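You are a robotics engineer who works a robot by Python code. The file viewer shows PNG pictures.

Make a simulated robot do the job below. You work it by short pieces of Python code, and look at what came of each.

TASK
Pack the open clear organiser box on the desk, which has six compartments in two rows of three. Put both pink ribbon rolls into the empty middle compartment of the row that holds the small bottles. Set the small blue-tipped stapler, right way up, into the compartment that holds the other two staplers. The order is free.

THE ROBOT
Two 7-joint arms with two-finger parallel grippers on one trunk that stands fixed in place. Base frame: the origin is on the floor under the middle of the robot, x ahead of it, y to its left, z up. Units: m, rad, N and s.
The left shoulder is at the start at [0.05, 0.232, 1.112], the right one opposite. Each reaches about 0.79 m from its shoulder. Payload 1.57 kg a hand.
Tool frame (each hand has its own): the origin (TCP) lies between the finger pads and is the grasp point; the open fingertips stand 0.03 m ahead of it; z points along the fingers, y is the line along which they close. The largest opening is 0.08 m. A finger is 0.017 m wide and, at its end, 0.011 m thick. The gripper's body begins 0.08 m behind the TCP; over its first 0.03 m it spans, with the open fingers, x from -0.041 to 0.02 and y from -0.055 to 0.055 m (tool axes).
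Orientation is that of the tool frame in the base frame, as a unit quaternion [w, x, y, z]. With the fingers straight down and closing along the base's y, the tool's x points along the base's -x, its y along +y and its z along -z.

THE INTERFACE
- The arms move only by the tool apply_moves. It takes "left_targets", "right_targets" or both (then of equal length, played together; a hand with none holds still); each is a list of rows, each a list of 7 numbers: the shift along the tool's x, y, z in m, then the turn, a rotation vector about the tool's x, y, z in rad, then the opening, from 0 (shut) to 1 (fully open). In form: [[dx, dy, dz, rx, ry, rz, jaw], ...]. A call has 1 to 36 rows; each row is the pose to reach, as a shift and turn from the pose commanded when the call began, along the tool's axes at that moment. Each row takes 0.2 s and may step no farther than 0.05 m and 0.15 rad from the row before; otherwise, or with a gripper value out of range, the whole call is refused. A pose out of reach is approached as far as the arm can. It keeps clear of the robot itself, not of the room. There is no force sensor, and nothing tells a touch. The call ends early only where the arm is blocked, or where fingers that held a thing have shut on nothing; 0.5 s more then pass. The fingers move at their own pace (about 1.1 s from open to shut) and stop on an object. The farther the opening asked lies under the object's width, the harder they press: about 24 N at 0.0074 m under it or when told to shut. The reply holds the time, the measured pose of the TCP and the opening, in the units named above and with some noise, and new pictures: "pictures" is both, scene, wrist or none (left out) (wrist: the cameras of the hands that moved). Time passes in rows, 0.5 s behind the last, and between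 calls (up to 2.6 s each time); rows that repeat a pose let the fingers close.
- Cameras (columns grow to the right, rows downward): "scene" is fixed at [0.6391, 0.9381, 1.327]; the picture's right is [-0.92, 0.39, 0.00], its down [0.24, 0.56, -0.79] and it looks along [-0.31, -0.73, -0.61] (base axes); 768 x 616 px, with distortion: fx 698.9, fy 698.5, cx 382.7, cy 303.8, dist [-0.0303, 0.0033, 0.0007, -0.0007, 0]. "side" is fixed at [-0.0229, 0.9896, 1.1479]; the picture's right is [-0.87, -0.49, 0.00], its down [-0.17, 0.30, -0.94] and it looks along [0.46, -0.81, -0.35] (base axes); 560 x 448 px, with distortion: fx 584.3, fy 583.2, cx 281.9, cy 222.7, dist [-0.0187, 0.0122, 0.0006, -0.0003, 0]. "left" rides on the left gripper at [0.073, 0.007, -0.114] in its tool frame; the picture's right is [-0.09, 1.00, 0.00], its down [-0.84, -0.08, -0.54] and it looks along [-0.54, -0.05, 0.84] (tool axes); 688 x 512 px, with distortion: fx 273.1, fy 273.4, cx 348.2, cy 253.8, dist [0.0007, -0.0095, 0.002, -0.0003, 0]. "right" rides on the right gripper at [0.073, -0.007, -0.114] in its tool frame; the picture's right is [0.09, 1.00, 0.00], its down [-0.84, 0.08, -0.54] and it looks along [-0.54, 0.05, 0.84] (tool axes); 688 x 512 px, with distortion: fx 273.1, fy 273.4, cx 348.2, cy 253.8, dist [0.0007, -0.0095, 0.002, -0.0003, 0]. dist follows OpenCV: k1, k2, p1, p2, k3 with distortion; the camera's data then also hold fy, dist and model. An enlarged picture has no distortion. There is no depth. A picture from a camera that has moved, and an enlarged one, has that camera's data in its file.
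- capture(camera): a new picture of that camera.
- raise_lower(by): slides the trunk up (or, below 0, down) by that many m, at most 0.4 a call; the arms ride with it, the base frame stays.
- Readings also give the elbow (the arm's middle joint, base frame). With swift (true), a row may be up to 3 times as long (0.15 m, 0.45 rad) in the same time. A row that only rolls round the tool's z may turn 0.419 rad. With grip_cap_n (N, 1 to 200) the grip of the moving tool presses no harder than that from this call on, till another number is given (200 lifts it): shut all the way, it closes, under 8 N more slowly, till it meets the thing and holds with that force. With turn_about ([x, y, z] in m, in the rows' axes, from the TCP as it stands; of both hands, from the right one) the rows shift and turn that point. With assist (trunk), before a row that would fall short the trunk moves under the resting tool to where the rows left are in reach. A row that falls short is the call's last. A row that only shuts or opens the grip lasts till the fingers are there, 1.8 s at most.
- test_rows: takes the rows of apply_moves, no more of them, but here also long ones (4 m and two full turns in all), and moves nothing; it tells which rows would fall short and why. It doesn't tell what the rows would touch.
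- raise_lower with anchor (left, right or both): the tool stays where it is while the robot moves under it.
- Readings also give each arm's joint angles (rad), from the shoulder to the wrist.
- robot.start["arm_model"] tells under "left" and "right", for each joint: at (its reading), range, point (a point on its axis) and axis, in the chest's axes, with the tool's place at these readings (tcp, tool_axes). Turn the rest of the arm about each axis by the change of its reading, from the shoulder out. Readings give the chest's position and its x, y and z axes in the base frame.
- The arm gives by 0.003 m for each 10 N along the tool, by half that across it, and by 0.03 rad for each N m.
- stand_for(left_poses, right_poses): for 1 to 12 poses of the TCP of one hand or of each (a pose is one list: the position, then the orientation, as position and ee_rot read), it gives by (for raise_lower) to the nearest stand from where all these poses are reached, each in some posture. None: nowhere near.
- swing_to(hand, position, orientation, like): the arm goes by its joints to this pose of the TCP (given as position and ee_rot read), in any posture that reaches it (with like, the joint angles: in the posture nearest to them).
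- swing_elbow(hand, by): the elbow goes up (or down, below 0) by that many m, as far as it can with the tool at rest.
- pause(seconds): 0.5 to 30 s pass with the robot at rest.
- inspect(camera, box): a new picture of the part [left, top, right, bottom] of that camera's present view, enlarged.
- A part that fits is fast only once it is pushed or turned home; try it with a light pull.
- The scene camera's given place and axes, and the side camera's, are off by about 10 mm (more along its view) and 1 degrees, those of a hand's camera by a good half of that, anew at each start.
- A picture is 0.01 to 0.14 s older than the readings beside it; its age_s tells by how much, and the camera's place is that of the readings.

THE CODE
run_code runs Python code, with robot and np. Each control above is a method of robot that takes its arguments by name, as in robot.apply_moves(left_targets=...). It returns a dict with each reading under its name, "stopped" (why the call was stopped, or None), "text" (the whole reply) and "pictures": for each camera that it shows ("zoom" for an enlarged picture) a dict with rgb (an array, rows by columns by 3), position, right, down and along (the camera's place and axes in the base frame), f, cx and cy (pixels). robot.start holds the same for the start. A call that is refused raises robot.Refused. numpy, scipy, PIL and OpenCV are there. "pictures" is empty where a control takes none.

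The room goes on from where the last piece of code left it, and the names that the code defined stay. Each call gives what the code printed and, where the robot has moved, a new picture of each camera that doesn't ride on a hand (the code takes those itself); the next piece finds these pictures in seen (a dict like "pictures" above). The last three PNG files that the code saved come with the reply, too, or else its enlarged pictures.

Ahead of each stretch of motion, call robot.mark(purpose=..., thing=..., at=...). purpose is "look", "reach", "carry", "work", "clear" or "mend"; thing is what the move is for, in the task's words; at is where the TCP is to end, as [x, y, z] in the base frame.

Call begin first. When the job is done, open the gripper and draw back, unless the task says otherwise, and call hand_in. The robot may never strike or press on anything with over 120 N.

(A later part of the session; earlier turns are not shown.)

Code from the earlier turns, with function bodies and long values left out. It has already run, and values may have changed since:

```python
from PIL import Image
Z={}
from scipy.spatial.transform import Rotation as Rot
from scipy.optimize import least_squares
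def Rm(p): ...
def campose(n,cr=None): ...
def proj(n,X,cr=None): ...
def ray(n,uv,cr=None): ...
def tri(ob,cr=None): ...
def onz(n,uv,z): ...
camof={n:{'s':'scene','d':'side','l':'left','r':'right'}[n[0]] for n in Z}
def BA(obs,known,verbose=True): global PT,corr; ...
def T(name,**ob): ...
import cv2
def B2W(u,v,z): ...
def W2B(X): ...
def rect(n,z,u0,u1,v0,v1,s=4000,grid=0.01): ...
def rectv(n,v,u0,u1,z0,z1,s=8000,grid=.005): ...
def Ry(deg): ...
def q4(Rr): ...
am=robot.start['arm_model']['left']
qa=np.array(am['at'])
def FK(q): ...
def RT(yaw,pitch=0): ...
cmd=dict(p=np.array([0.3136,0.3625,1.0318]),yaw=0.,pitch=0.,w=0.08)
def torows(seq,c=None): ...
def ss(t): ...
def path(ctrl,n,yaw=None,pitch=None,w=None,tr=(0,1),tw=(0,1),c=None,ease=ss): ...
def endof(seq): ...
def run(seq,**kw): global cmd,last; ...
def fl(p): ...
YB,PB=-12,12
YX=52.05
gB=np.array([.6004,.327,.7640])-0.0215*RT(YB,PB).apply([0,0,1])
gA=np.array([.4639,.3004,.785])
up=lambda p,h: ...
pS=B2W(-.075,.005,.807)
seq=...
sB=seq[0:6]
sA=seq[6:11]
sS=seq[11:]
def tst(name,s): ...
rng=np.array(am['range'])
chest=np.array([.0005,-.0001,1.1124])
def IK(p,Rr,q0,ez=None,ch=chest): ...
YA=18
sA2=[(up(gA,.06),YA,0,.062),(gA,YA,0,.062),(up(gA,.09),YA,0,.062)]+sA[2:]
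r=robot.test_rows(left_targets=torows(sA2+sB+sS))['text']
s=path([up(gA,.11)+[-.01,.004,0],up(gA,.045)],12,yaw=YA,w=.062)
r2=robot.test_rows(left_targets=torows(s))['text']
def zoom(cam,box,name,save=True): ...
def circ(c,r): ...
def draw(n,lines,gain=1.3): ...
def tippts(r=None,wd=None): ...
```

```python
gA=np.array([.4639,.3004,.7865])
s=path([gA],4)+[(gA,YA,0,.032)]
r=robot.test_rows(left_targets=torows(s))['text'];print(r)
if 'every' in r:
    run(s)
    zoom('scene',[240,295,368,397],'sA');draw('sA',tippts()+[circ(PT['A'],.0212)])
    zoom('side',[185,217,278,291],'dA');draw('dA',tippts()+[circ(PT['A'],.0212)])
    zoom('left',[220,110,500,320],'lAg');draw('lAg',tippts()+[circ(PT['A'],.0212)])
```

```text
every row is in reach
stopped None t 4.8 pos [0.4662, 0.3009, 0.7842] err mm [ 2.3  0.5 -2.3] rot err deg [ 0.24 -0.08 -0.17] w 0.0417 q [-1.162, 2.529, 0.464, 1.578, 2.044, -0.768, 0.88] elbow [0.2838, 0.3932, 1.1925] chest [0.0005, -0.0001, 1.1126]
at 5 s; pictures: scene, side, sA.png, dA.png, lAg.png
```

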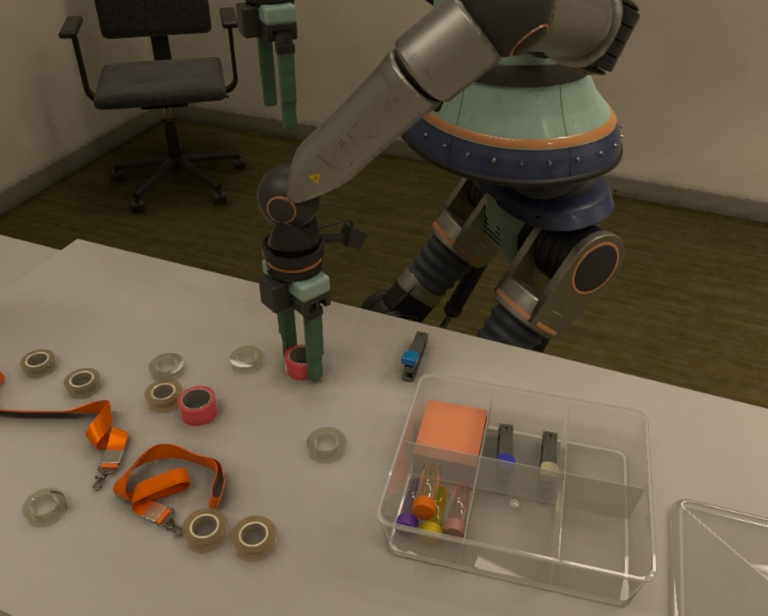

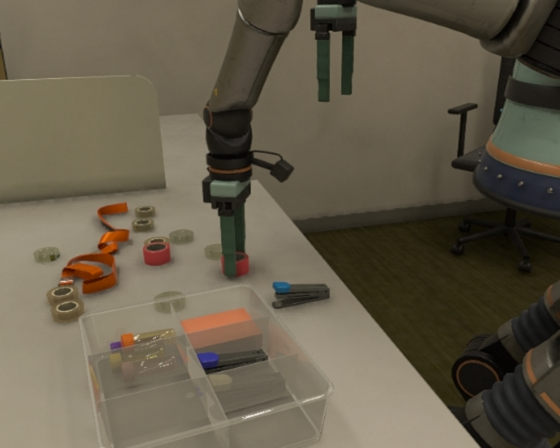

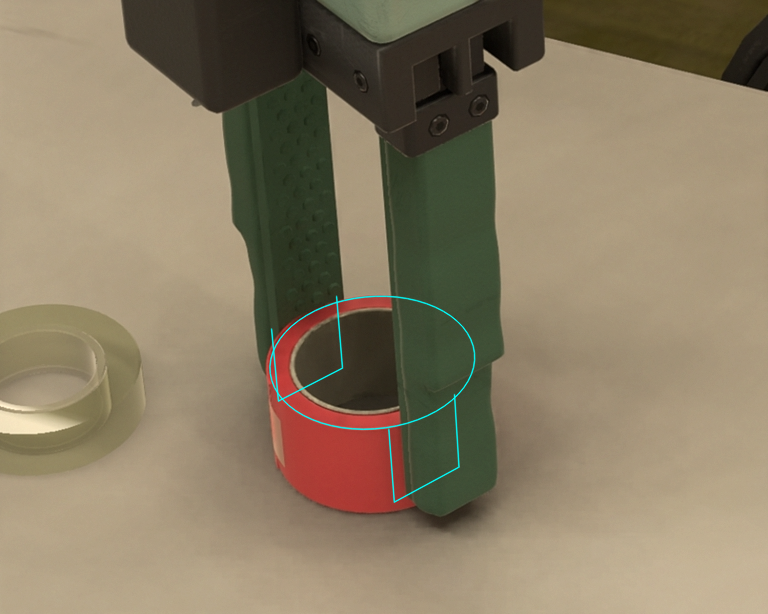

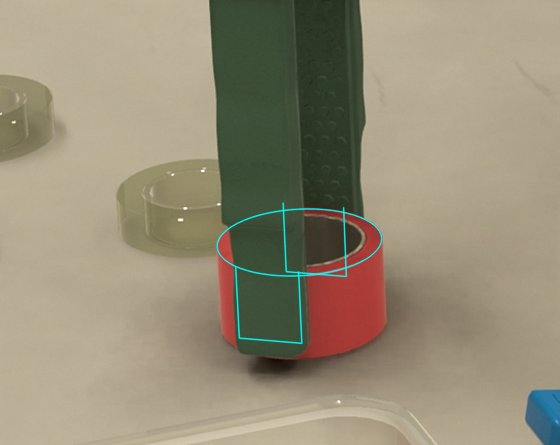

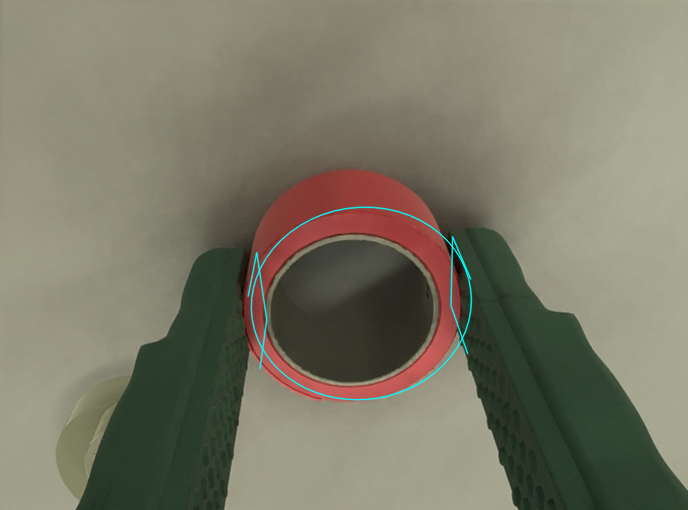

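```python
pA=B2W(.0250,0,.7895)
s=path([up(gA,.105),up(pA,.125),up(pA,.06)],15,yaw=YX,tr=(.12,.9))
r=robot.test_rows(left_targets=torows(s+[(pA,YX,0,.032),(up(pA,.09),YX,0,.05)]+sB+sS))['text'];print(r)
print(np.round([W2B(x[0]) for x in s],3))
if 'every' in r:
    robot.mark(purpose='carry',thing='near pink ribbon roll',at=fl(pA))
    run(s)
    zoom('scene',[430,390,622,544],'sP');draw('sP',tippts())
    zoom('side',[85,270,265,414],'dP');draw('dP',tippts())
    zoom('left',[180,60,540,330],'lP');draw('lP',tippts()+[[B2W(.103,-.0417,.8023),B2W(0,-.0417,.8023),B2W(0,.0417,.8023),B2W(.103,.0417,.8023)]])
```

```text
every row is in reach
[[-0.132 -0.282  0.792]
 [-0.131 -0.281  0.806]
 [-0.128 -0.275  0.828]
 [-0.12  -0.262  0.853]
 [-0.108 -0.239  0.874]
 [-0.091 -0.208  0.89 ]
 [-0.072 -0.174  0.899]
 [-0.052 -0.138  0.903]
 [-0.032 -0.103  0.905]
 [-0.014 -0.07   0.903]
 [ 0.003 -0.04   0.897]
 [ 0.016 -0.017  0.885]
 [ 0.023 -0.004  0.869]
 [ 0.025 -0.     0.855]
 [ 0.025 -0.     0.849]]
stopped None t 8.2 pos [0.3372, 0.6005, 0.8486] err mm [-0.6  2.9 -0.9] rot err deg [-0.15  0.05 -0.1 ] w 0.0417 q [-0.202, 1.717, -0.166, 1.393, 1.791, -1.239, 0.695] elbow [0.0784, 0.5235, 1.147] chest [0.0005, 0.0, 1.1123]
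at 8 s; pictures: scene, side, sP.png, dP.png, lP.png
```

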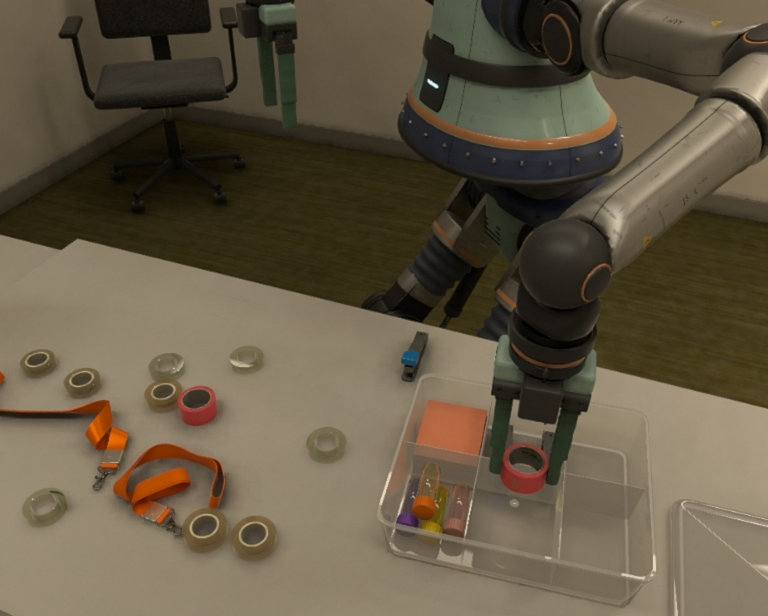

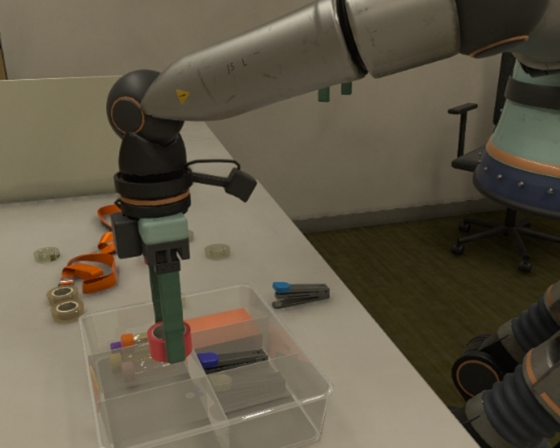

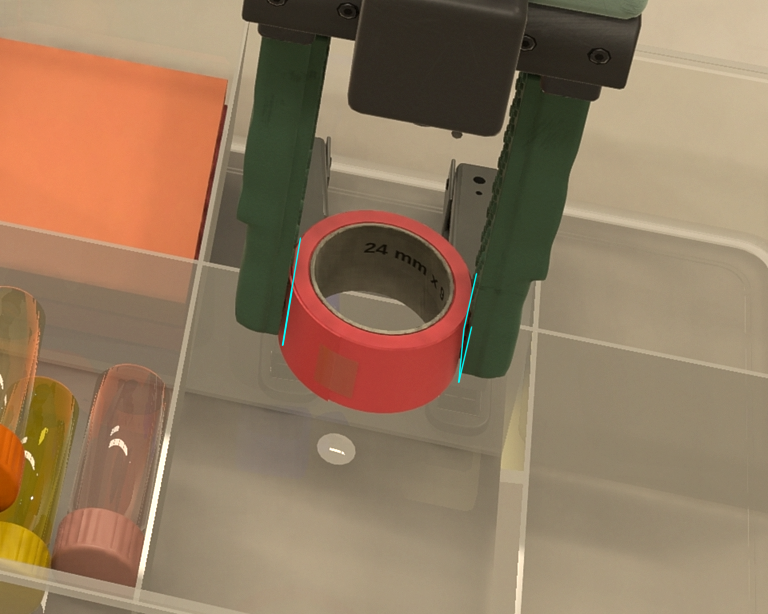

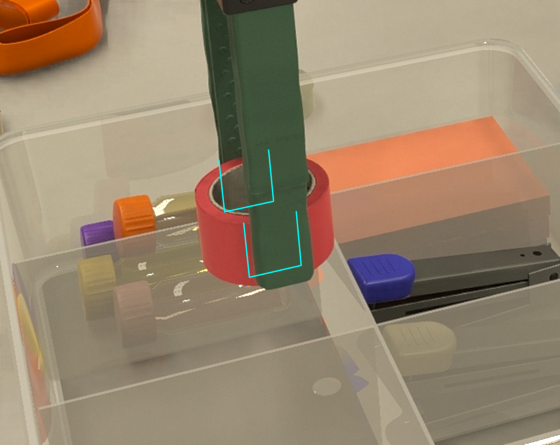

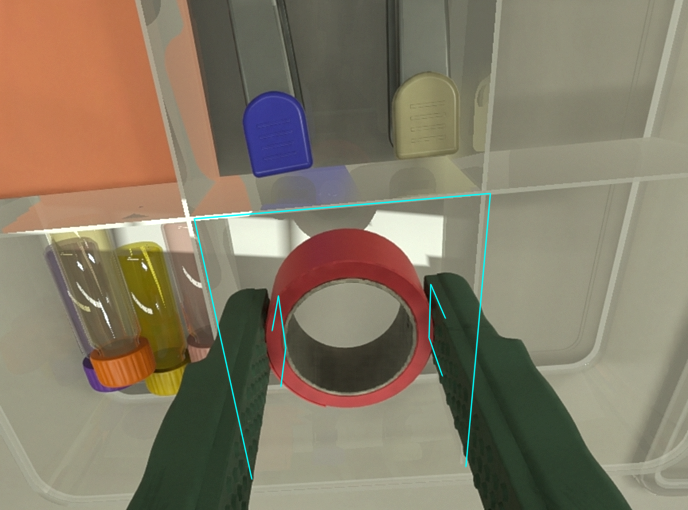

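```python
X=T('roll',sP=(382.5,278),dP=(263,187));print(W2B(X),W2B(last['left_position']),W2B(cmd['p']))
print('fingers outer',W2B(onz('sP',(235,310),.8235)),W2B(onz('sP',(514,360),.8235)))
t,M,o=FK(np.array(last['left_joint angles']));print(W2B(t+np.array(last['chest position'])))
```

```text
roll [0.3361 0.5985 0.837 ] {'sP': [0.0, 0.3], 'dP': [0.1, -0.2]}
[0.0246 0.0018 0.837 ] [0.0269 0.0022 0.8486] [ 0.025  -0.      0.8495]
fingers outer [ 0.0317 -0.031   0.8235] [0.0294 0.0349 0.8235]
[0.0266 0.0007 0.848 ]
at 8 s; pictures: none, as the robot has not moved
```

```python
pA=B2W(.0248,-.0012,.7890)
s=path([pA],7)
r=robot.test_rows(left_targets=torows(s+[(up(pA,.09),YX,0,.05)]+sB+sS))['text'];print(r)
robot.mark(purpose='carry',thing='near pink ribbon roll',at=fl(pA))
run(s)
zoom('scene',[430,400,622,554],'sP');draw('sP',[circ(B2W(.0244,.0006,.7764),.0212)])
zoom('side',[85,290,265,434],'dP');draw('dP',[circ(B2W(.0244,.0006,.7764),.0212)])
```

```text
every row is in reach
stopped None t 9.8 pos [0.3378, 0.5971, 0.7888] err mm [-0.8  0.4 -0.2] rot err deg [-0.1  -0.05 -0.1 ] w 0.0417 q [-0.742, 1.749, 0.155, 1.339, 1.873, -1.035, 0.674] elbow [0.0993, 0.5209, 1.1422] chest [0.0005, 0.0, 1.1123]
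at 10 s; pictures: scene, side, sP.png, dP.png
```

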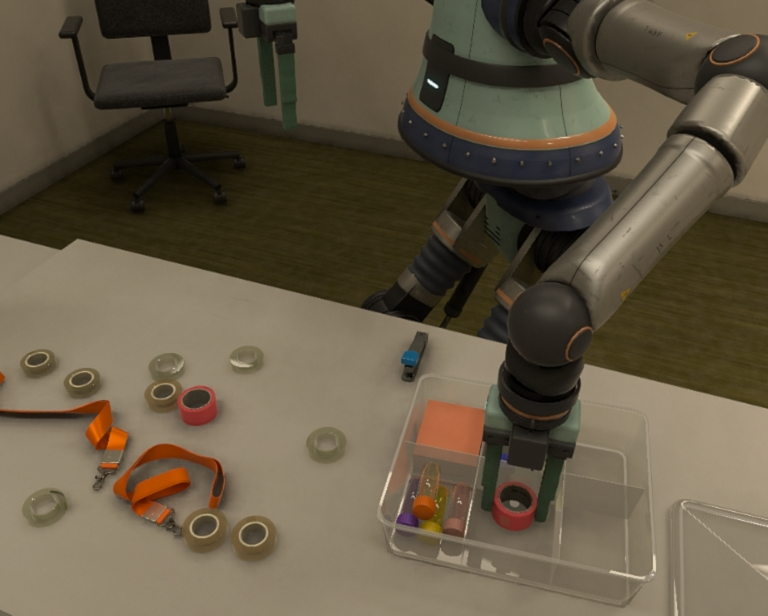

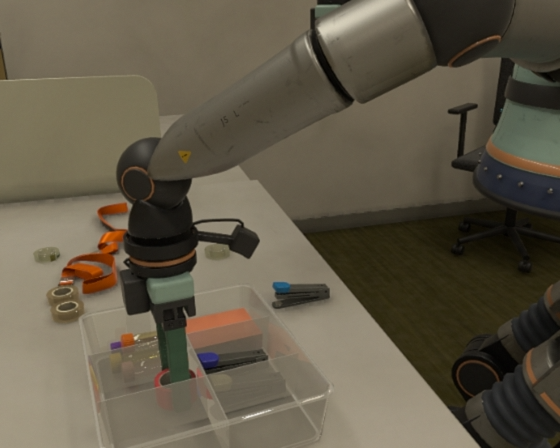

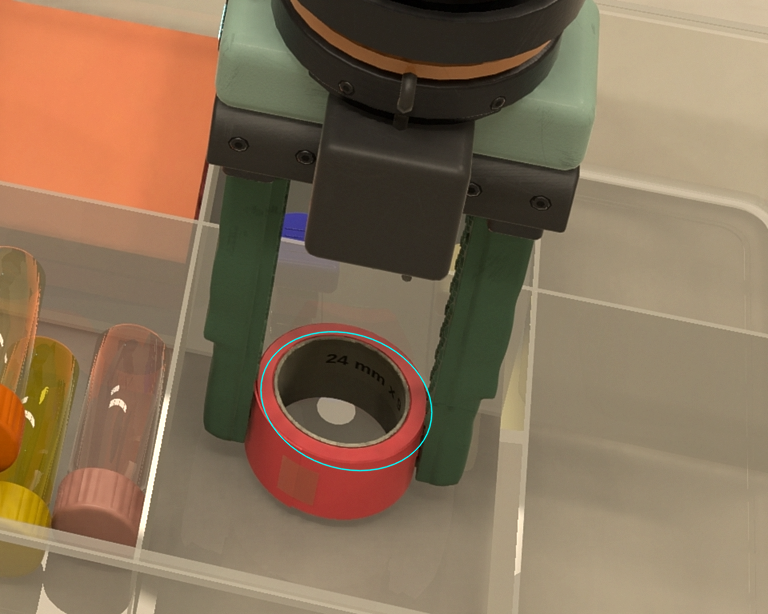

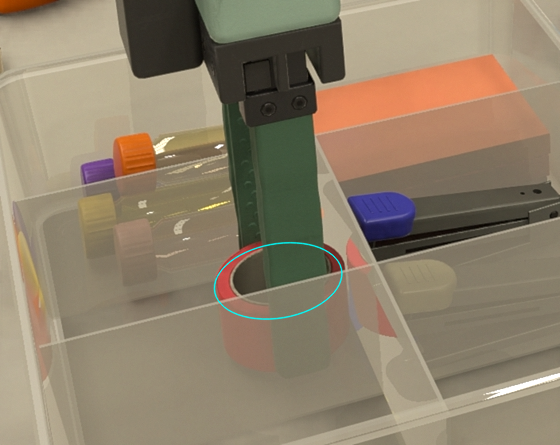

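```python
gB=np.array([.6004,.327,.7648])-0.0215*RT(YB,PB).apply([0,0,1])
s0=[(pA,YX,0,.047)]
c0=endof(s0)
s1=path([up(pA,.065)],4,c=c0,ease=lambda t:t**1.6);c1=endof(s1)
s2=path([up(pA,.11),up(gB,.115)+[-.02,.01,0],up(gB,.045)],14,yaw=YB,pitch=PB,w=.062,c=c1,tr=(.03,.95),tw=(.2,.8),ease=lambda t:ss(.12+.88*t)/(1-ss(.12))-ss(.12)/(1-ss(.12)))
s=s0+s1+s2
print(np.round([W2B(x[0]) for x in s],3), np.round(np.linalg.norm(np.diff([x[0] for x in s],axis=0),axis=1),3))
r=robot.test_rows(left_targets=torows(s+sB[1:]+sS))['text'];print(r)
```

```text
[[ 0.025 -0.001  0.789]
 [ 0.025 -0.001  0.796]
 [ 0.025 -0.001  0.81 ]
 [ 0.025 -0.001  0.83 ]
 [ 0.025 -0.001  0.854]
 [ 0.023 -0.01   0.872]
 [ 0.019 -0.034  0.885]
 [ 0.014 -0.065  0.892]
 [ 0.008 -0.1    0.897]
 [ 0.002 -0.139  0.899]
 [-0.005 -0.179  0.9  ]
 [-0.011 -0.218  0.899]
 [-0.017 -0.257  0.895]
 [-0.023 -0.292  0.888]
 [-0.027 -0.323  0.878]
 [-0.029 -0.347  0.863]
 [-0.029 -0.361  0.848]
 [-0.029 -0.368  0.835]
 [-0.029 -0.37   0.831]] [0.007 0.014 0.02  0.024 0.02  0.027 0.032 0.036 0.039 0.04  0.04  0.039 0.037 0.033 0.028 0.021 0.014 0.005]
left hand would fall short: row 17, 18, 19, 20, 21 (row 17: joint 1, 2 at its end (1 is at the shoulder); short by 0.017 m and 0.052 rad; another posture of the arm reaches the last pose; with assist the robot looks for a place from which the rows are in reach)
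at 10 s; pictures: scene, side
```

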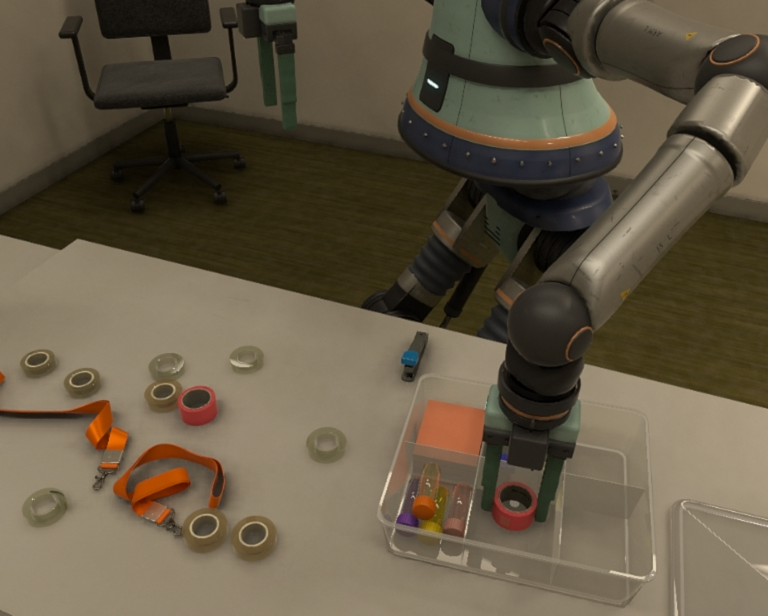

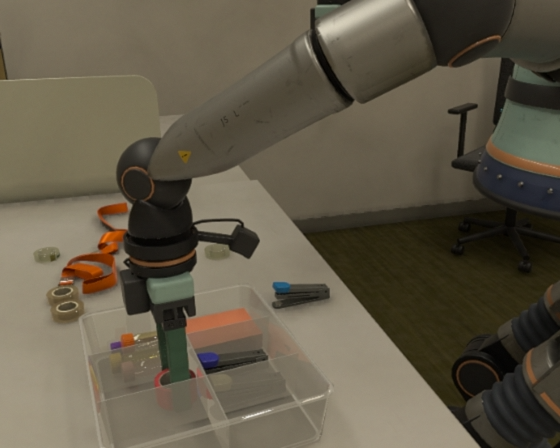

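```python
tst('coarse',s0+[(up(pA,.09),YX,0,.05)]+sB)
e2=lambda t:(ss(.12+.88*t)-ss(.12))/(1-ss(.12))
cands={}
for h1,h2,h3 in ((.065,.13,.10),(.08,.12,.09),(.09,.115,.08),(.09,.14,.10)):
  for trr in ((.03,.95),(0,.6)):
    s1=path([up(pA,h1)],5,c=c0,ease=lambda t:t**1.5);c1=endof(s1)
    s2=path([up(pA,h2),up(gB,h3)+[-.02,.01,0],up(gB,.045)],15 if trr[1]>.9 else 20,yaw=YB,pitch=PB,w=.062,c=c1,tr=trr,tw=(.2,.8),ease=e2)
    cands[(h1,h2,h3,trr)]=s0+s1+s2
    tst(str((h1,h2,h3,trr)),s0+s1+s2+sB[1:2])
```

```text
coarse every row is in reach
(0.065, 0.13, 0.1, (0.03, 0.95)) left hand would fall short: row 19, 20, 21, 22 (row 19: joint 1, 2 at its end (1 is at the shoulder); short by 0.018 m and 0.052 rad; another posture of the arm reaches the last pose; with assist the robot looks for a place from which the rows are in reach)
(0.065, 0.13, 0.1, (0, 0.6)) left hand would fall short: row 23, 24, 25, 26, 27 (row 23: joint 1, 2 at its end (1 is at the shoulder); short by 0.013 m and 0.0 rad; another posture of the arm reaches the last pose; with assist the robot looks for a place from which the rows are in reach)
(0.08, 0.12, 0.09, (0.03, 0.95)) left hand would fall short: row 19, 20, 21, 22 (row 19: joint 1, 2 at its end (1 is at the shoulder); short by 0.018 m and 0.052 rad; another posture of the arm reaches the last pose; with assist the robot looks for a place from which the rows are in reach)
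(0.08, 0.12, 0.09, (0, 0.6)) left hand would fall short: row 23, 24, 25, 26, 27 (row 23: joint 1, 2 at its end (1 is at the shoulder); short by 0.013 m and 0.0 rad; another posture of the arm reaches the last pose; with assist the robot looks for a place from which the rows are in reach)
(0.09, 0.115, 0.08, (0.03, 0.95)) left hand would fall short: row 19, 20, 21, 22 (row 19: joint 1, 2 at its end (1 is at the shoulder); short by 0.018 m and 0.052 rad; another posture of the arm reaches the last pose; with assist the robot looks for a place from which the rows are in reach)
(0.09, 0.115, 0.08, (0, 0.6)) left hand would fall short: row 23, 24, 25, 26, 27 (row 23: joint 1, 2 at its end (1 is at the shoulder); short by 0.013 m and 0.0 rad; another posture of the arm reaches the last pose; with assist the robot looks for a place from which the rows are in reach)
(0.09, 0.14, 0.1, (0.03, 0.95)) left hand would fall short: row 19, 20, 21, 22 (row 19: joint 1, 2 at its end (1 is at the shoulder); short by 0.019 m and 0.052 rad; another posture of the arm reaches the last pose; with assist the robot looks for a place from which the rows are in reach)
(0.09, 0.14, 0.1, (0, 0.6)) left hand would fall short: row 23, 24, 25, 26, 27 (row 23: joint 1, 2 at its end (1 is at the shoulder); short by 0.013 m and 0.0 rad; another posture of the arm reaches the last pose; with assist the robot looks for a place from which the rows are in reach)
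at 10 s; pictures: scene, side
```

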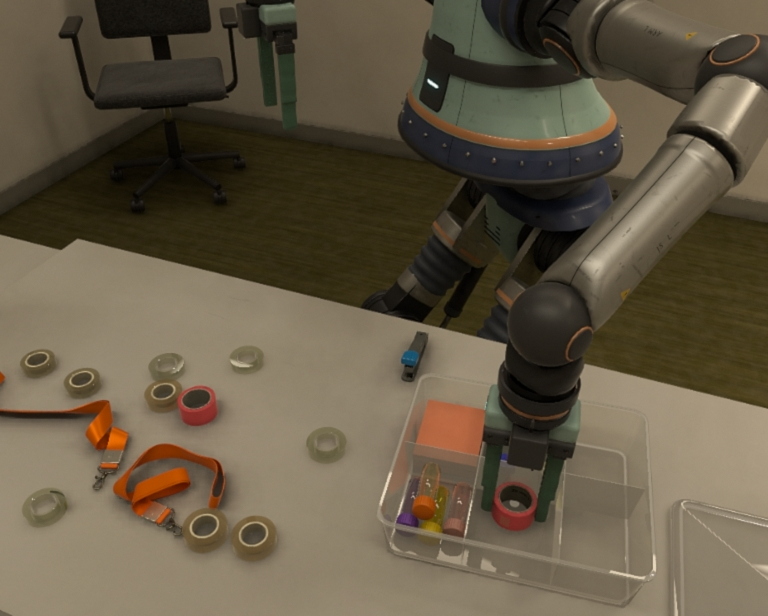

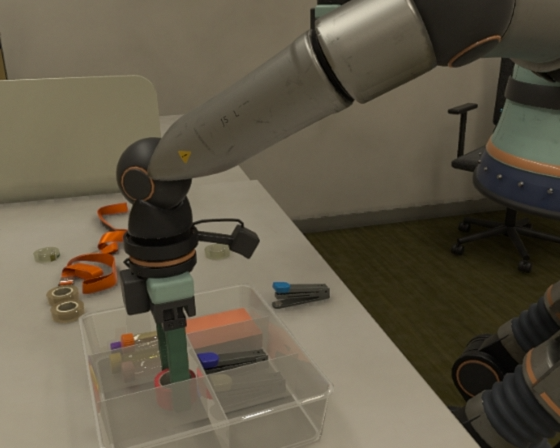

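```python
robot.mark(purpose='clear',thing='near pink ribbon roll',at=fl(up(pA,.095)))
run(s0+path([up(pA,.095)],6,c=c0))
zoom('left',[120,0,580,345],'lC',False)
zoom('scene',[430,400,622,554],'sP')
s2=path([up(gB,.05)],14,yaw=YB,pitch=PB,w=.062)
tst('straight fine',s2+sB[1:2])
qn=np.array(last['left_joint angles'])
for ez in (0.98,1.0,1.04,1.08):
    q,e=IK(up(gB,.07),RT(YB,PB),np.array([1.5,.7,-1.5,1,1.5,-1.4,.5]),ez)
    tr=np.array([W2B(FK(qn+(q-qn)*t)[0]+chest) for t in np.linspace(0,1,9)])
    print(ez,e,np.round(q,2),np.round(tr,3).tolist(),[round(float(np.degrees(np.arccos(-FK(qn+(q-qn)*t)[1][2,2].clip(-1,1))))) for t in np.linspace(0,1,9)])
draw('lC',[])
```

```text
stopped None t 11.9 pos [0.3396, 0.5989, 0.8831] err mm [ 1.   2.2 -0.9] rot err deg [-0.1  -0.05 -0.1 ] w 0.0465 q [-0.04, 1.751, -0.246, 1.408, 1.803, -1.321, 0.698] elbow [0.0714, 0.5261, 1.1597] chest [0.0005, -0.0001, 1.1125]
straight fine left hand would fall short: row 12, 13, 14, 15 (row 12: joint 1, 2 at its end (1 is at the shoulder); short by 0.017 m and 0.052 rad; another posture of the arm reaches the last pose; with assist the robot looks for a place from which the rows are in reach)
0.98 2.390471788143379e-05 [ 0.99  0.5  -0.48  1.09  0.73 -1.69 -0.06] [[0.027, -0.0, 0.884], [0.031, -0.006, 0.857], [0.033, -0.027, 0.829], [0.031, -0.063, 0.805], [0.027, -0.112, 0.79], [0.02, -0.17, 0.786], [0.009, -0.236, 0.795], [-0.007, -0.303, 0.818], [-0.029, -0.369, 0.856]] [0, 2, 5, 6, 8, 9, 10, 10, 12]
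1.0 1.2851868160067669e-05 [ 1.06  0.59 -0.69  1.09  0.91 -1.61  0.02] [[0.027, -0.0, 0.884], [0.029, -0.005, 0.855], [0.029, -0.026, 0.827], [0.026, -0.062, 0.802], [0.02, -0.111, 0.787], [0.013, -0.171, 0.783], [0.003, -0.236, 0.793], [-0.011, -0.304, 0.817], [-0.029, -0.369, 0.856]] [0, 3, 5, 7, 9, 10, 10, 10, 12]
1.04 4.212936392383228e-06 [ 1.23  0.7  -1.09  1.09  1.2  -1.46  0.1 ] [[0.027, -0.0, 0.884], [0.026, -0.004, 0.852], [0.022, -0.025, 0.821], [0.016, -0.064, 0.795], [0.009, -0.116, 0.78], [0.001, -0.177, 0.777], [-0.008, -0.242, 0.789], [-0.018, -0.307, 0.815], [-0.029, -0.37, 0.856]] [0, 3, 7, 9, 11, 12, 11, 11, 12]
1.08 1.7558136835202474e-06 [ 1.42  0.74 -1.48  1.09  1.45 -1.3   0.14] [[0.027, -0.0, 0.884], [0.023, -0.004, 0.848], [0.015, -0.029, 0.813], [0.005, -0.072, 0.785], [-0.005, -0.127, 0.769], [-0.014, -0.19, 0.768], [-0.022, -0.254, 0.783], [-0.027, -0.315, 0.812], [-0.029, -0.37, 0.856]] [0, 5, 9, 12, 14, 15, 13, 11, 12]
at 12 s; pictures: scene, side, sP.png, lC.png
```

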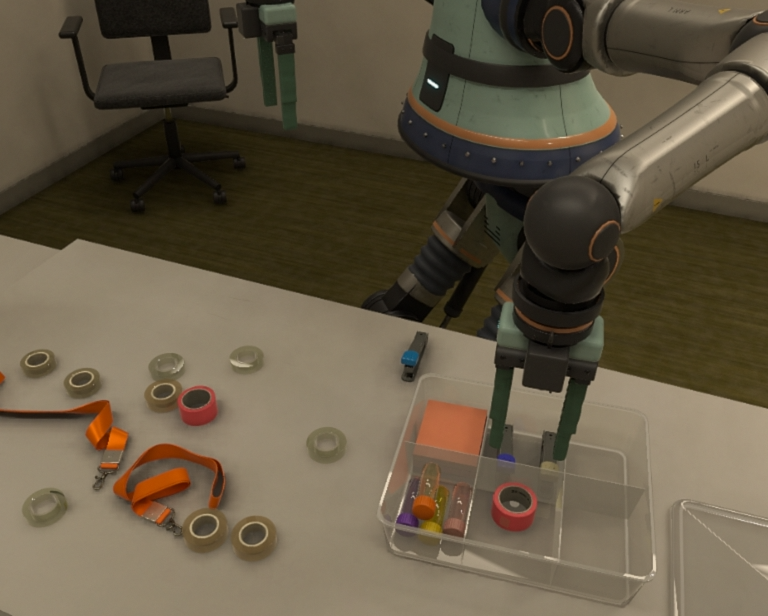

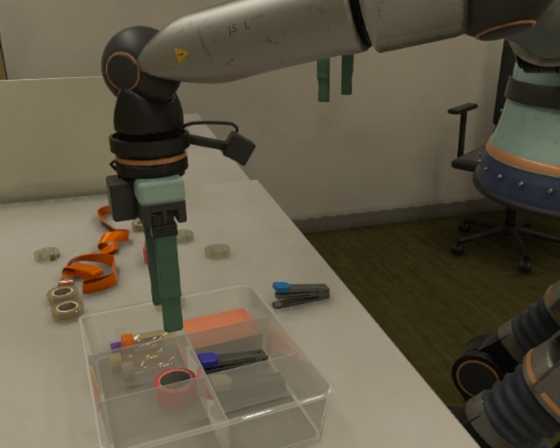

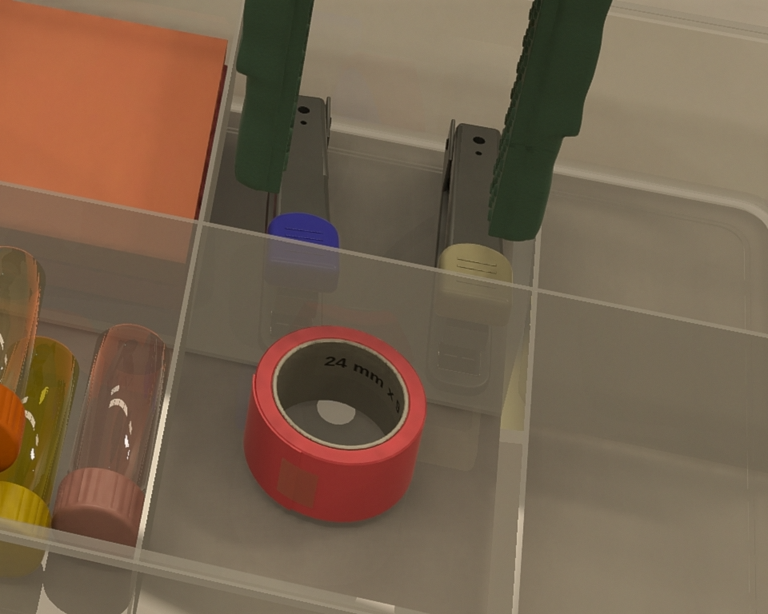

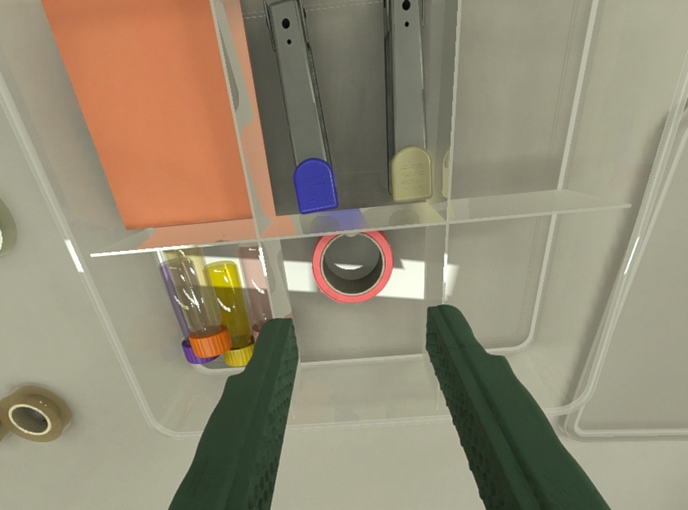

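```python
robot.mark(purpose='reach',thing='far pink ribbon roll',at=fl(gB))
last=robot.swing_elbow(hand='left',by=-0.11);print(last['text'])
s2=path([up(gB,.11)+[-.03,.025,0],up(gB,.045)],14,yaw=YB,pitch=PB,w=.062)
tst('fine',s2+sB[1:2])
```

```text
clock: 13.9
left_position: [0.3398, 0.5991, 0.883]
left_ee_rot: [0.0, -0.438, 0.899, -0.001]
left_width: 0.0465
left_joint angles: [0.668, 1.606, -0.761, 1.407, 1.614, -1.484, 0.719]
left_elbow: [0.0637, 0.5277, 1.1189]
left hand out of reach, approached as far as the arm can: row 1
right_position: [0.4056, 0.0654, 1.0192]
right_ee_rot: [0.0, 0.0, 1.0, 0.0]
right_width: 0.0801
right_joint angles: [1.815, -0.016, -1.473, 1.344, -1.353, 1.714, -1.754]
right_elbow: [0.3367, -0.2055, 1.1853]
trunk travel left (down, up): [-0.281, 0.162]
chest position: [-0.0007, -0.0007, 1.1118]
chest axes: [[1.0, 0.0, 0.0], [0.0, 1.0, 0.0], [0.0, 0.0, 1.0]]
fine every row is in reach
at 14 s; pictures: scene, side
```

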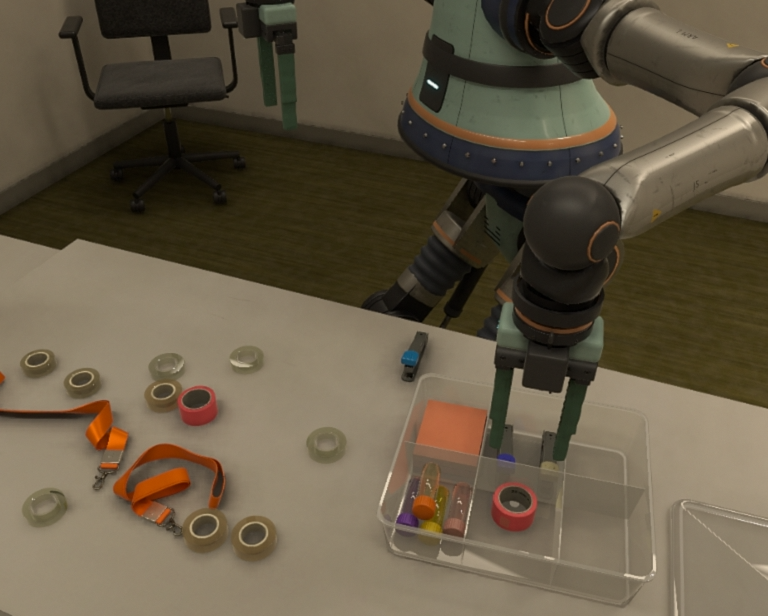

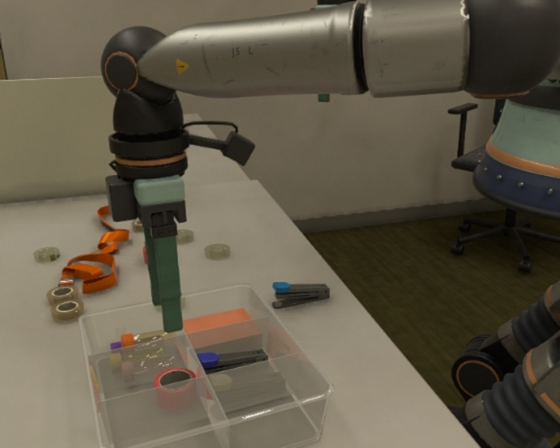

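```python
print(np.round([W2B(x[0]) for x in s2],3).tolist())
robot.mark(purpose='reach',thing='far pink ribbon roll',at=fl(gB))
run(s2)
zoom('scene',[125,320,265,432],'sB');draw('sB',tippts()+[circ(PT['B'],.0212)])
zoom('side',[105,197,198,271],'dB');draw('dB',tippts()+[circ(PT['B'],.0212)])
zoom('left',[180,90,540,360],'lB');draw('lB',tippts()+[circ(PT['B'],.0212)]+[x-[0,0,.045] for x in tippts()])
```

```text
[[0.024, -0.007, 0.884], [0.021, -0.022, 0.885], [0.018, -0.046, 0.885], [0.013, -0.077, 0.886], [0.007, -0.112, 0.886], [0.001, -0.151, 0.885], [-0.005, -0.191, 0.883], [-0.011, -0.232, 0.88], [-0.017, -0.27, 0.875], [-0.021, -0.305, 0.867], [-0.025, -0.334, 0.858], [-0.028, -0.355, 0.846], [-0.029, -0.366, 0.835], [-0.029, -0.37, 0.831]]
stopped None t 17.2 pos [0.5969, 0.3278, 0.8318] err mm [ 0.9 -0.1  1. ] rot err deg [-0.11  0.01 -0.13] w 0.0616 q [1.096, 0.627, -0.874, 1.052, 1.031, -1.497, 0.042] elbow [0.2738, 0.3914, 1.0128] chest [-0.0007, -0.0007, 1.1118]
at 17 s; pictures: scene, side, sB.png, dB.png, lB.png
```

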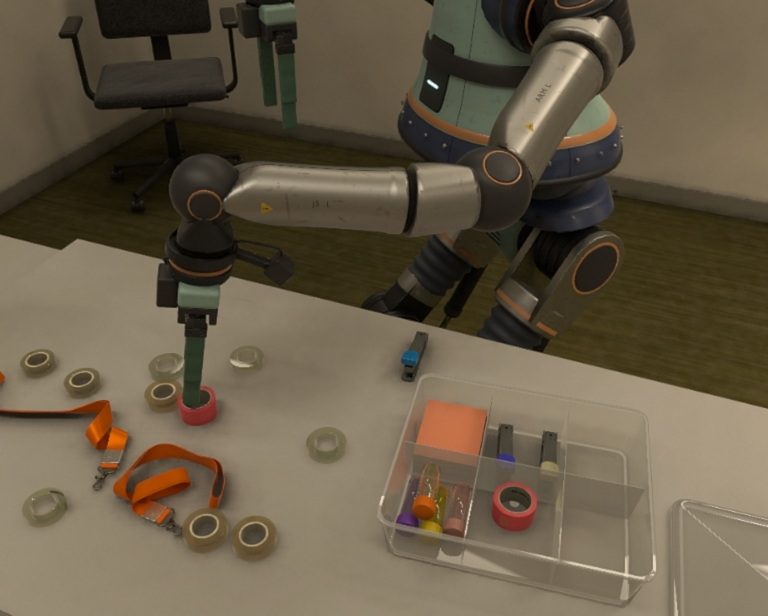

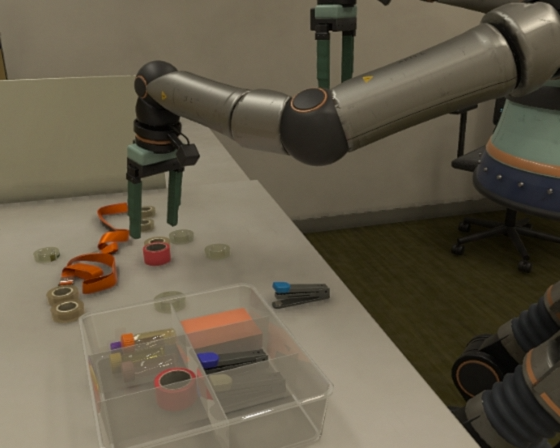

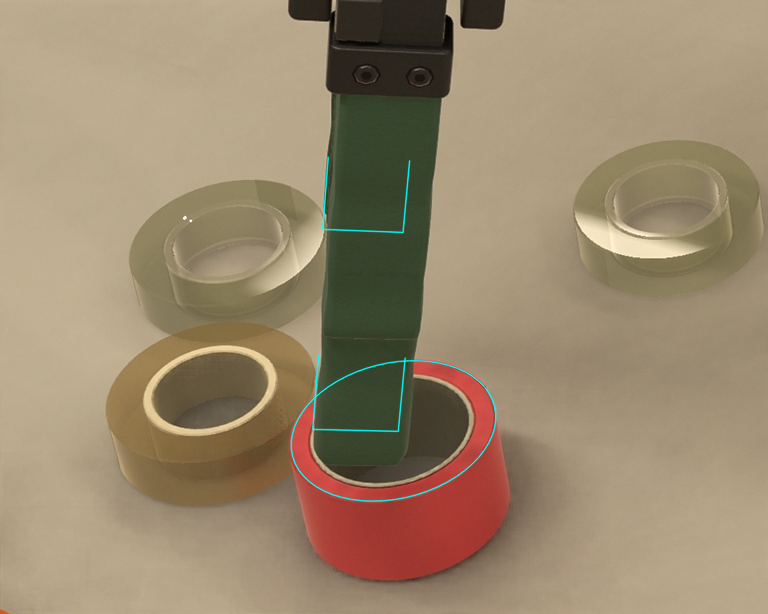

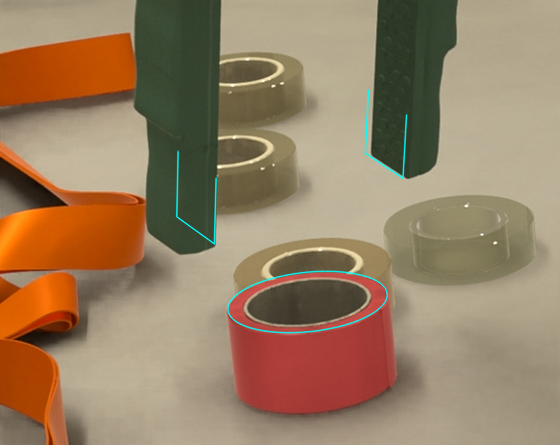

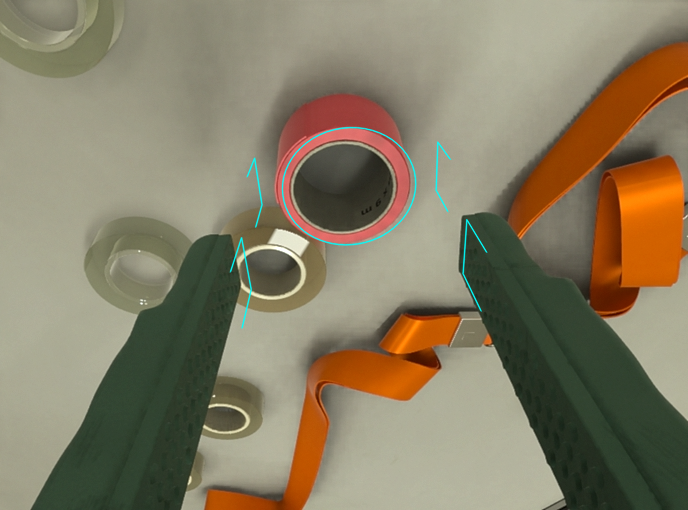

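```python
gB2=gB+[-.001,0,-.0012]
run(path([gB2],4)+[(gB2,YB,PB,.032)])
zoom('scene',[125,330,265,442],'sB');draw('sB',tippts()+[circ(PT['B'],.0212)])
zoom('side',[105,207,198,281],'dB');draw('dB',tippts()+[circ(PT['B'],.0212)])
zoom('left',[180,90,540,360],'lBg');draw('lBg',[])
offB=RT(YB).inv().apply(PT['B']-np.array(last['left_position']));print(offB)
print('first roll',W2B(onz('sP',(341,393.5),.7764)))
```

```text
stopped None t 19.1 pos [0.596, 0.3307, 0.784] err mm [ 1.   2.8 -0.6] rot err deg [-0.1   0.   -0.25] w 0.0425 q [1.04, 0.607, -0.916, 0.984, 1.033, -1.381, 0.017] elbow [0.274, 0.3869, 0.9942] chest [-0.0007, -0.0007, 1.112]
[-0.005  -0.0027  0.0112]
first roll [ 0.023  -0.0007  0.7764]
at 19 s; pictures: scene, side, sB.png, dB.png, lBg.png
```

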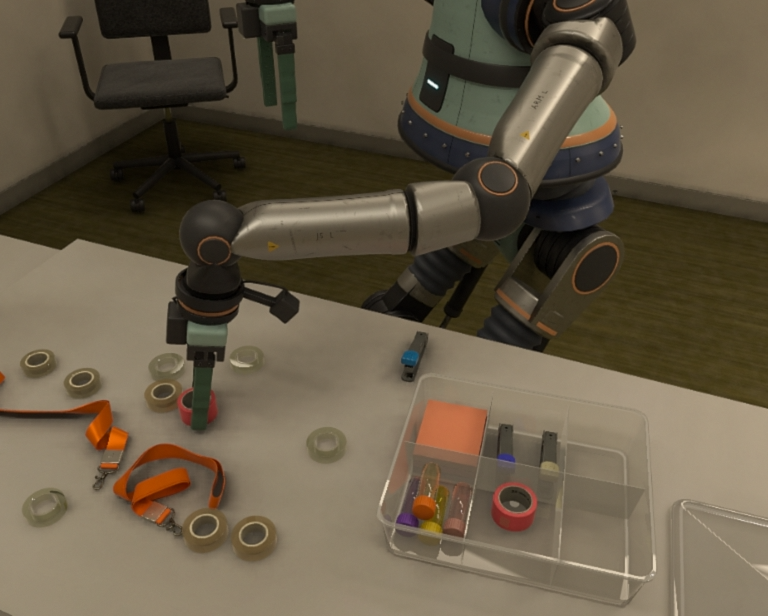

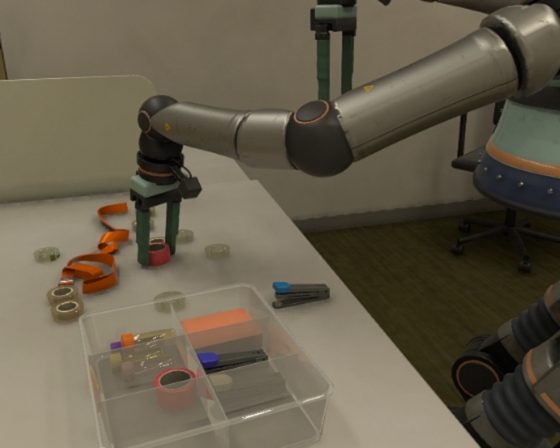

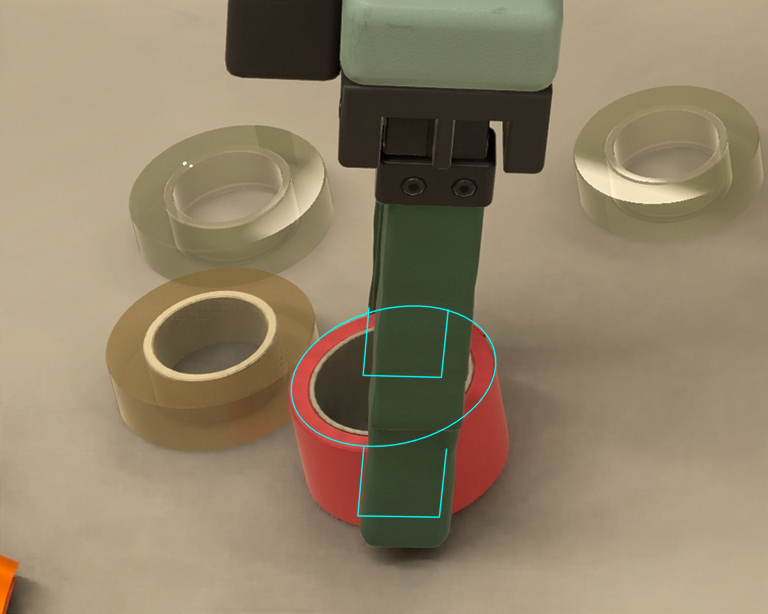

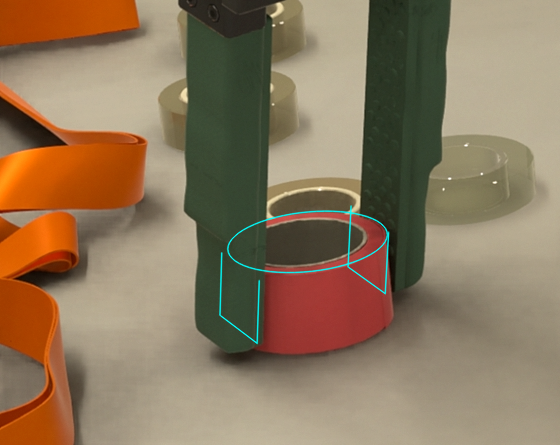

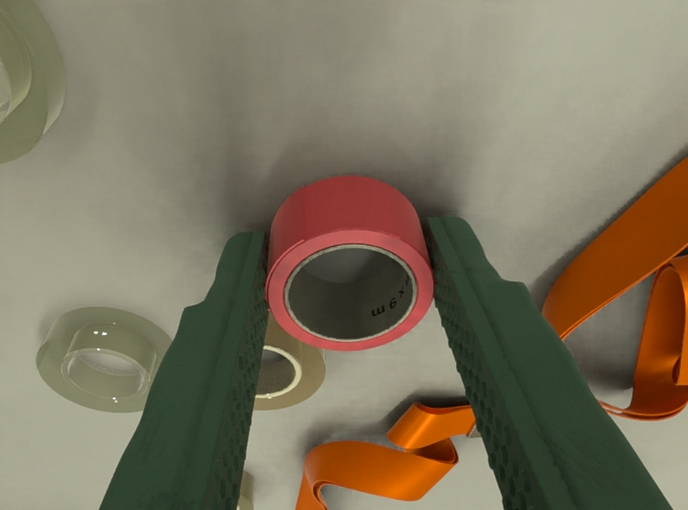

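```python
pB=B2W(.0640,-.001,.7875)
s=path([up(gB2,.095),up(pB,.13),up(pB,.062)],16,yaw=YX,tr=(.1,.92))
r=robot.test_rows(left_targets=torows(s+path([pB],6,c=endof(s))))['text'];print(r)
print(np.round([W2B(x[0]) for x in s],3).tolist())
if 'every' in r:
    robot.mark(purpose='carry',thing='far pink ribbon roll',at=fl(pB))
    run(s)
    cc=circ(B2W(.0695,0,.7875+.062-.0112),.0212)
    zoom('scene',[430,420,622,574],'sP');draw('sP',[cc])
    zoom('side',[65,280,245,424],'dP');draw('dP',[cc])
    zoom('left',[180,60,540,330],'lP');draw('lP',[])
```

```text
every row is in reach
[[-0.029, -0.369, 0.79], [-0.029, -0.367, 0.804], [-0.027, -0.359, 0.825], [-0.022, -0.341, 0.847], [-0.015, -0.313, 0.866], [-0.006, -0.278, 0.881], [0.004, -0.239, 0.891], [0.014, -0.198, 0.897], [0.024, -0.157, 0.901], [0.035, -0.117, 0.903], [0.044, -0.08, 0.901], [0.052, -0.046, 0.896], [0.059, -0.02, 0.884], [0.063, -0.005, 0.868], [0.064, -0.001, 0.855], [0.064, -0.001, 0.849]]
stopped None t 22.8 pos [0.361, 0.6298, 0.8501] err mm [-1.6  2.   0.6] rot err deg [-0.12  0.08 -0.31] w 0.0425 q [0.571, 1.604, -0.794, 1.421, 1.485, -1.203, 0.77] elbow [0.0647, 0.5292, 1.1129] chest [-0.0007, -0.0007, 1.1117]
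at 23 s; pictures: scene, side, sP.png, dP.png, lP.png
```

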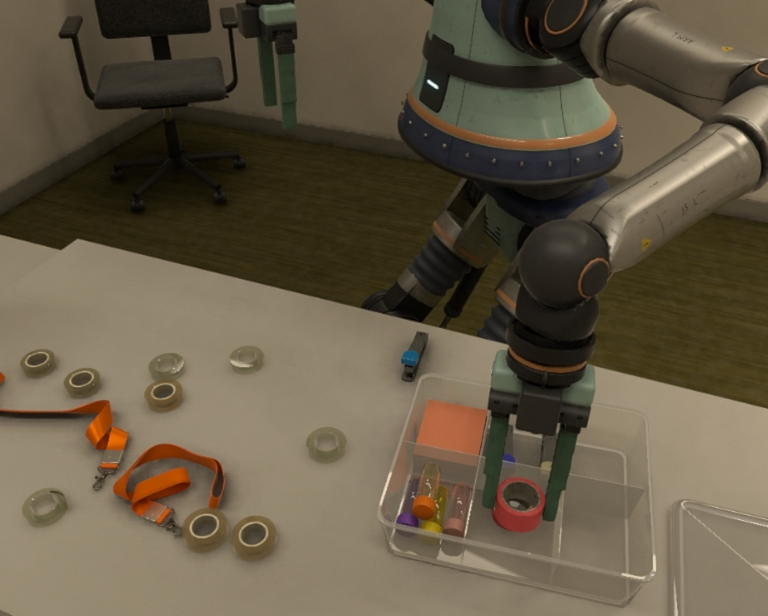

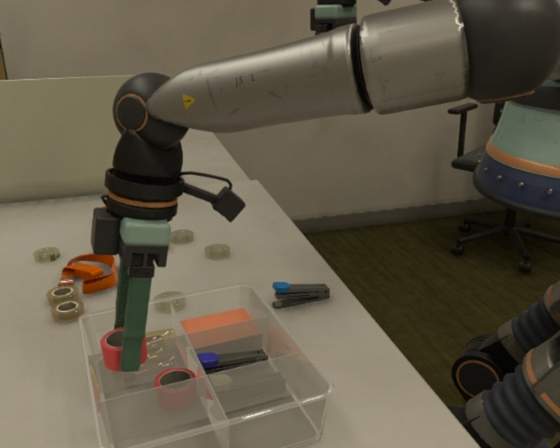

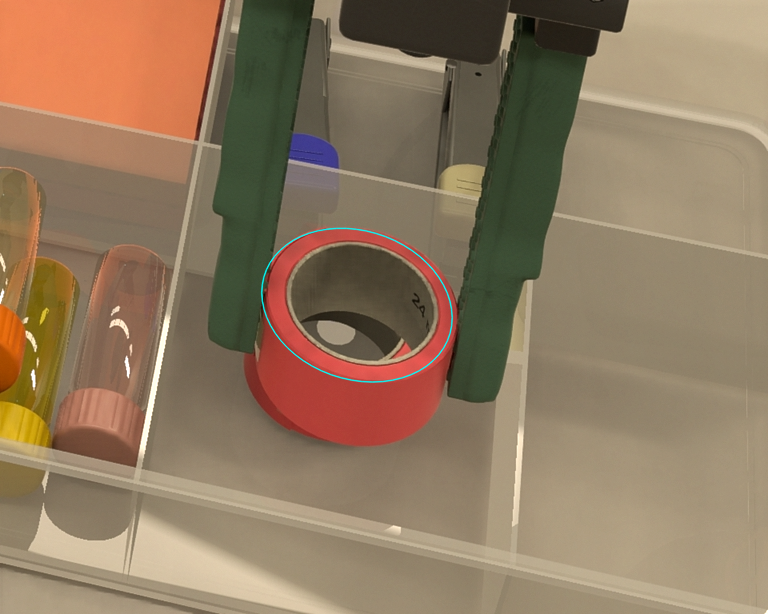

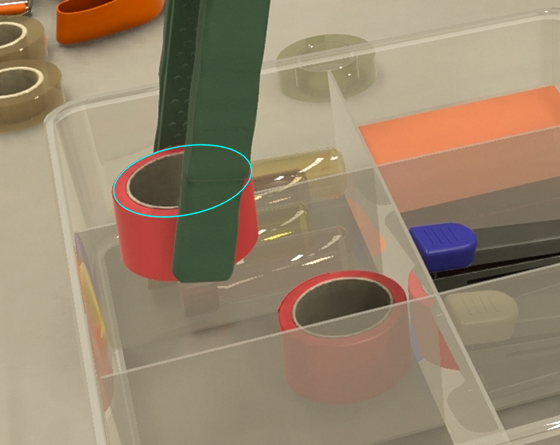

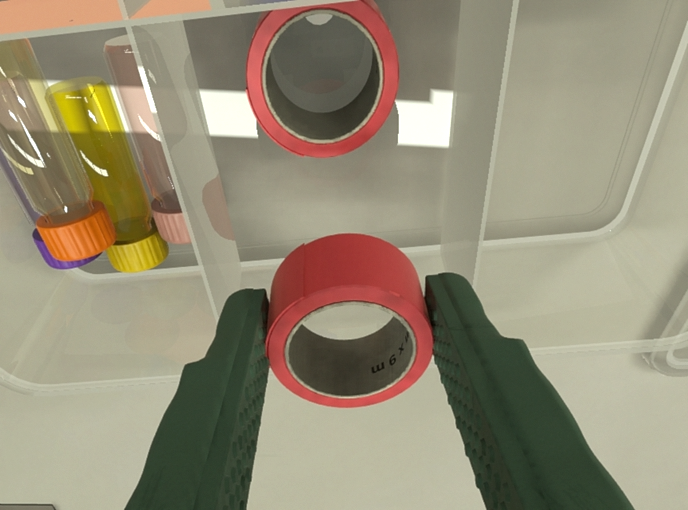

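```python
pB=B2W(.0645,-.001,.7872)
run(path([pB],7))
cc=circ(B2W(.0695,0,.7764),.0212)
zoom('scene',[430,420,622,574],'sP');draw('sP',[cc])
zoom('side',[65,290,245,434],'dP');draw('dP',[cc])
zoom('left',[180,60,540,330],'lP');draw('lP',[])
```

```text
stopped None t 24.5 pos [0.3619, 0.6308, 0.787] err mm [-1.   2.6 -0.2] rot err deg [-0.12  0.08 -0.31] w 0.0425 q [0.501, 1.515, -0.85, 1.351, 1.445, -1.066, 0.778] elbow [0.0778, 0.5275, 1.0885] chest [-0.0007, -0.0008, 1.1117]
at 24 s; pictures: scene, side, sP.png, dP.png, lP.png
```

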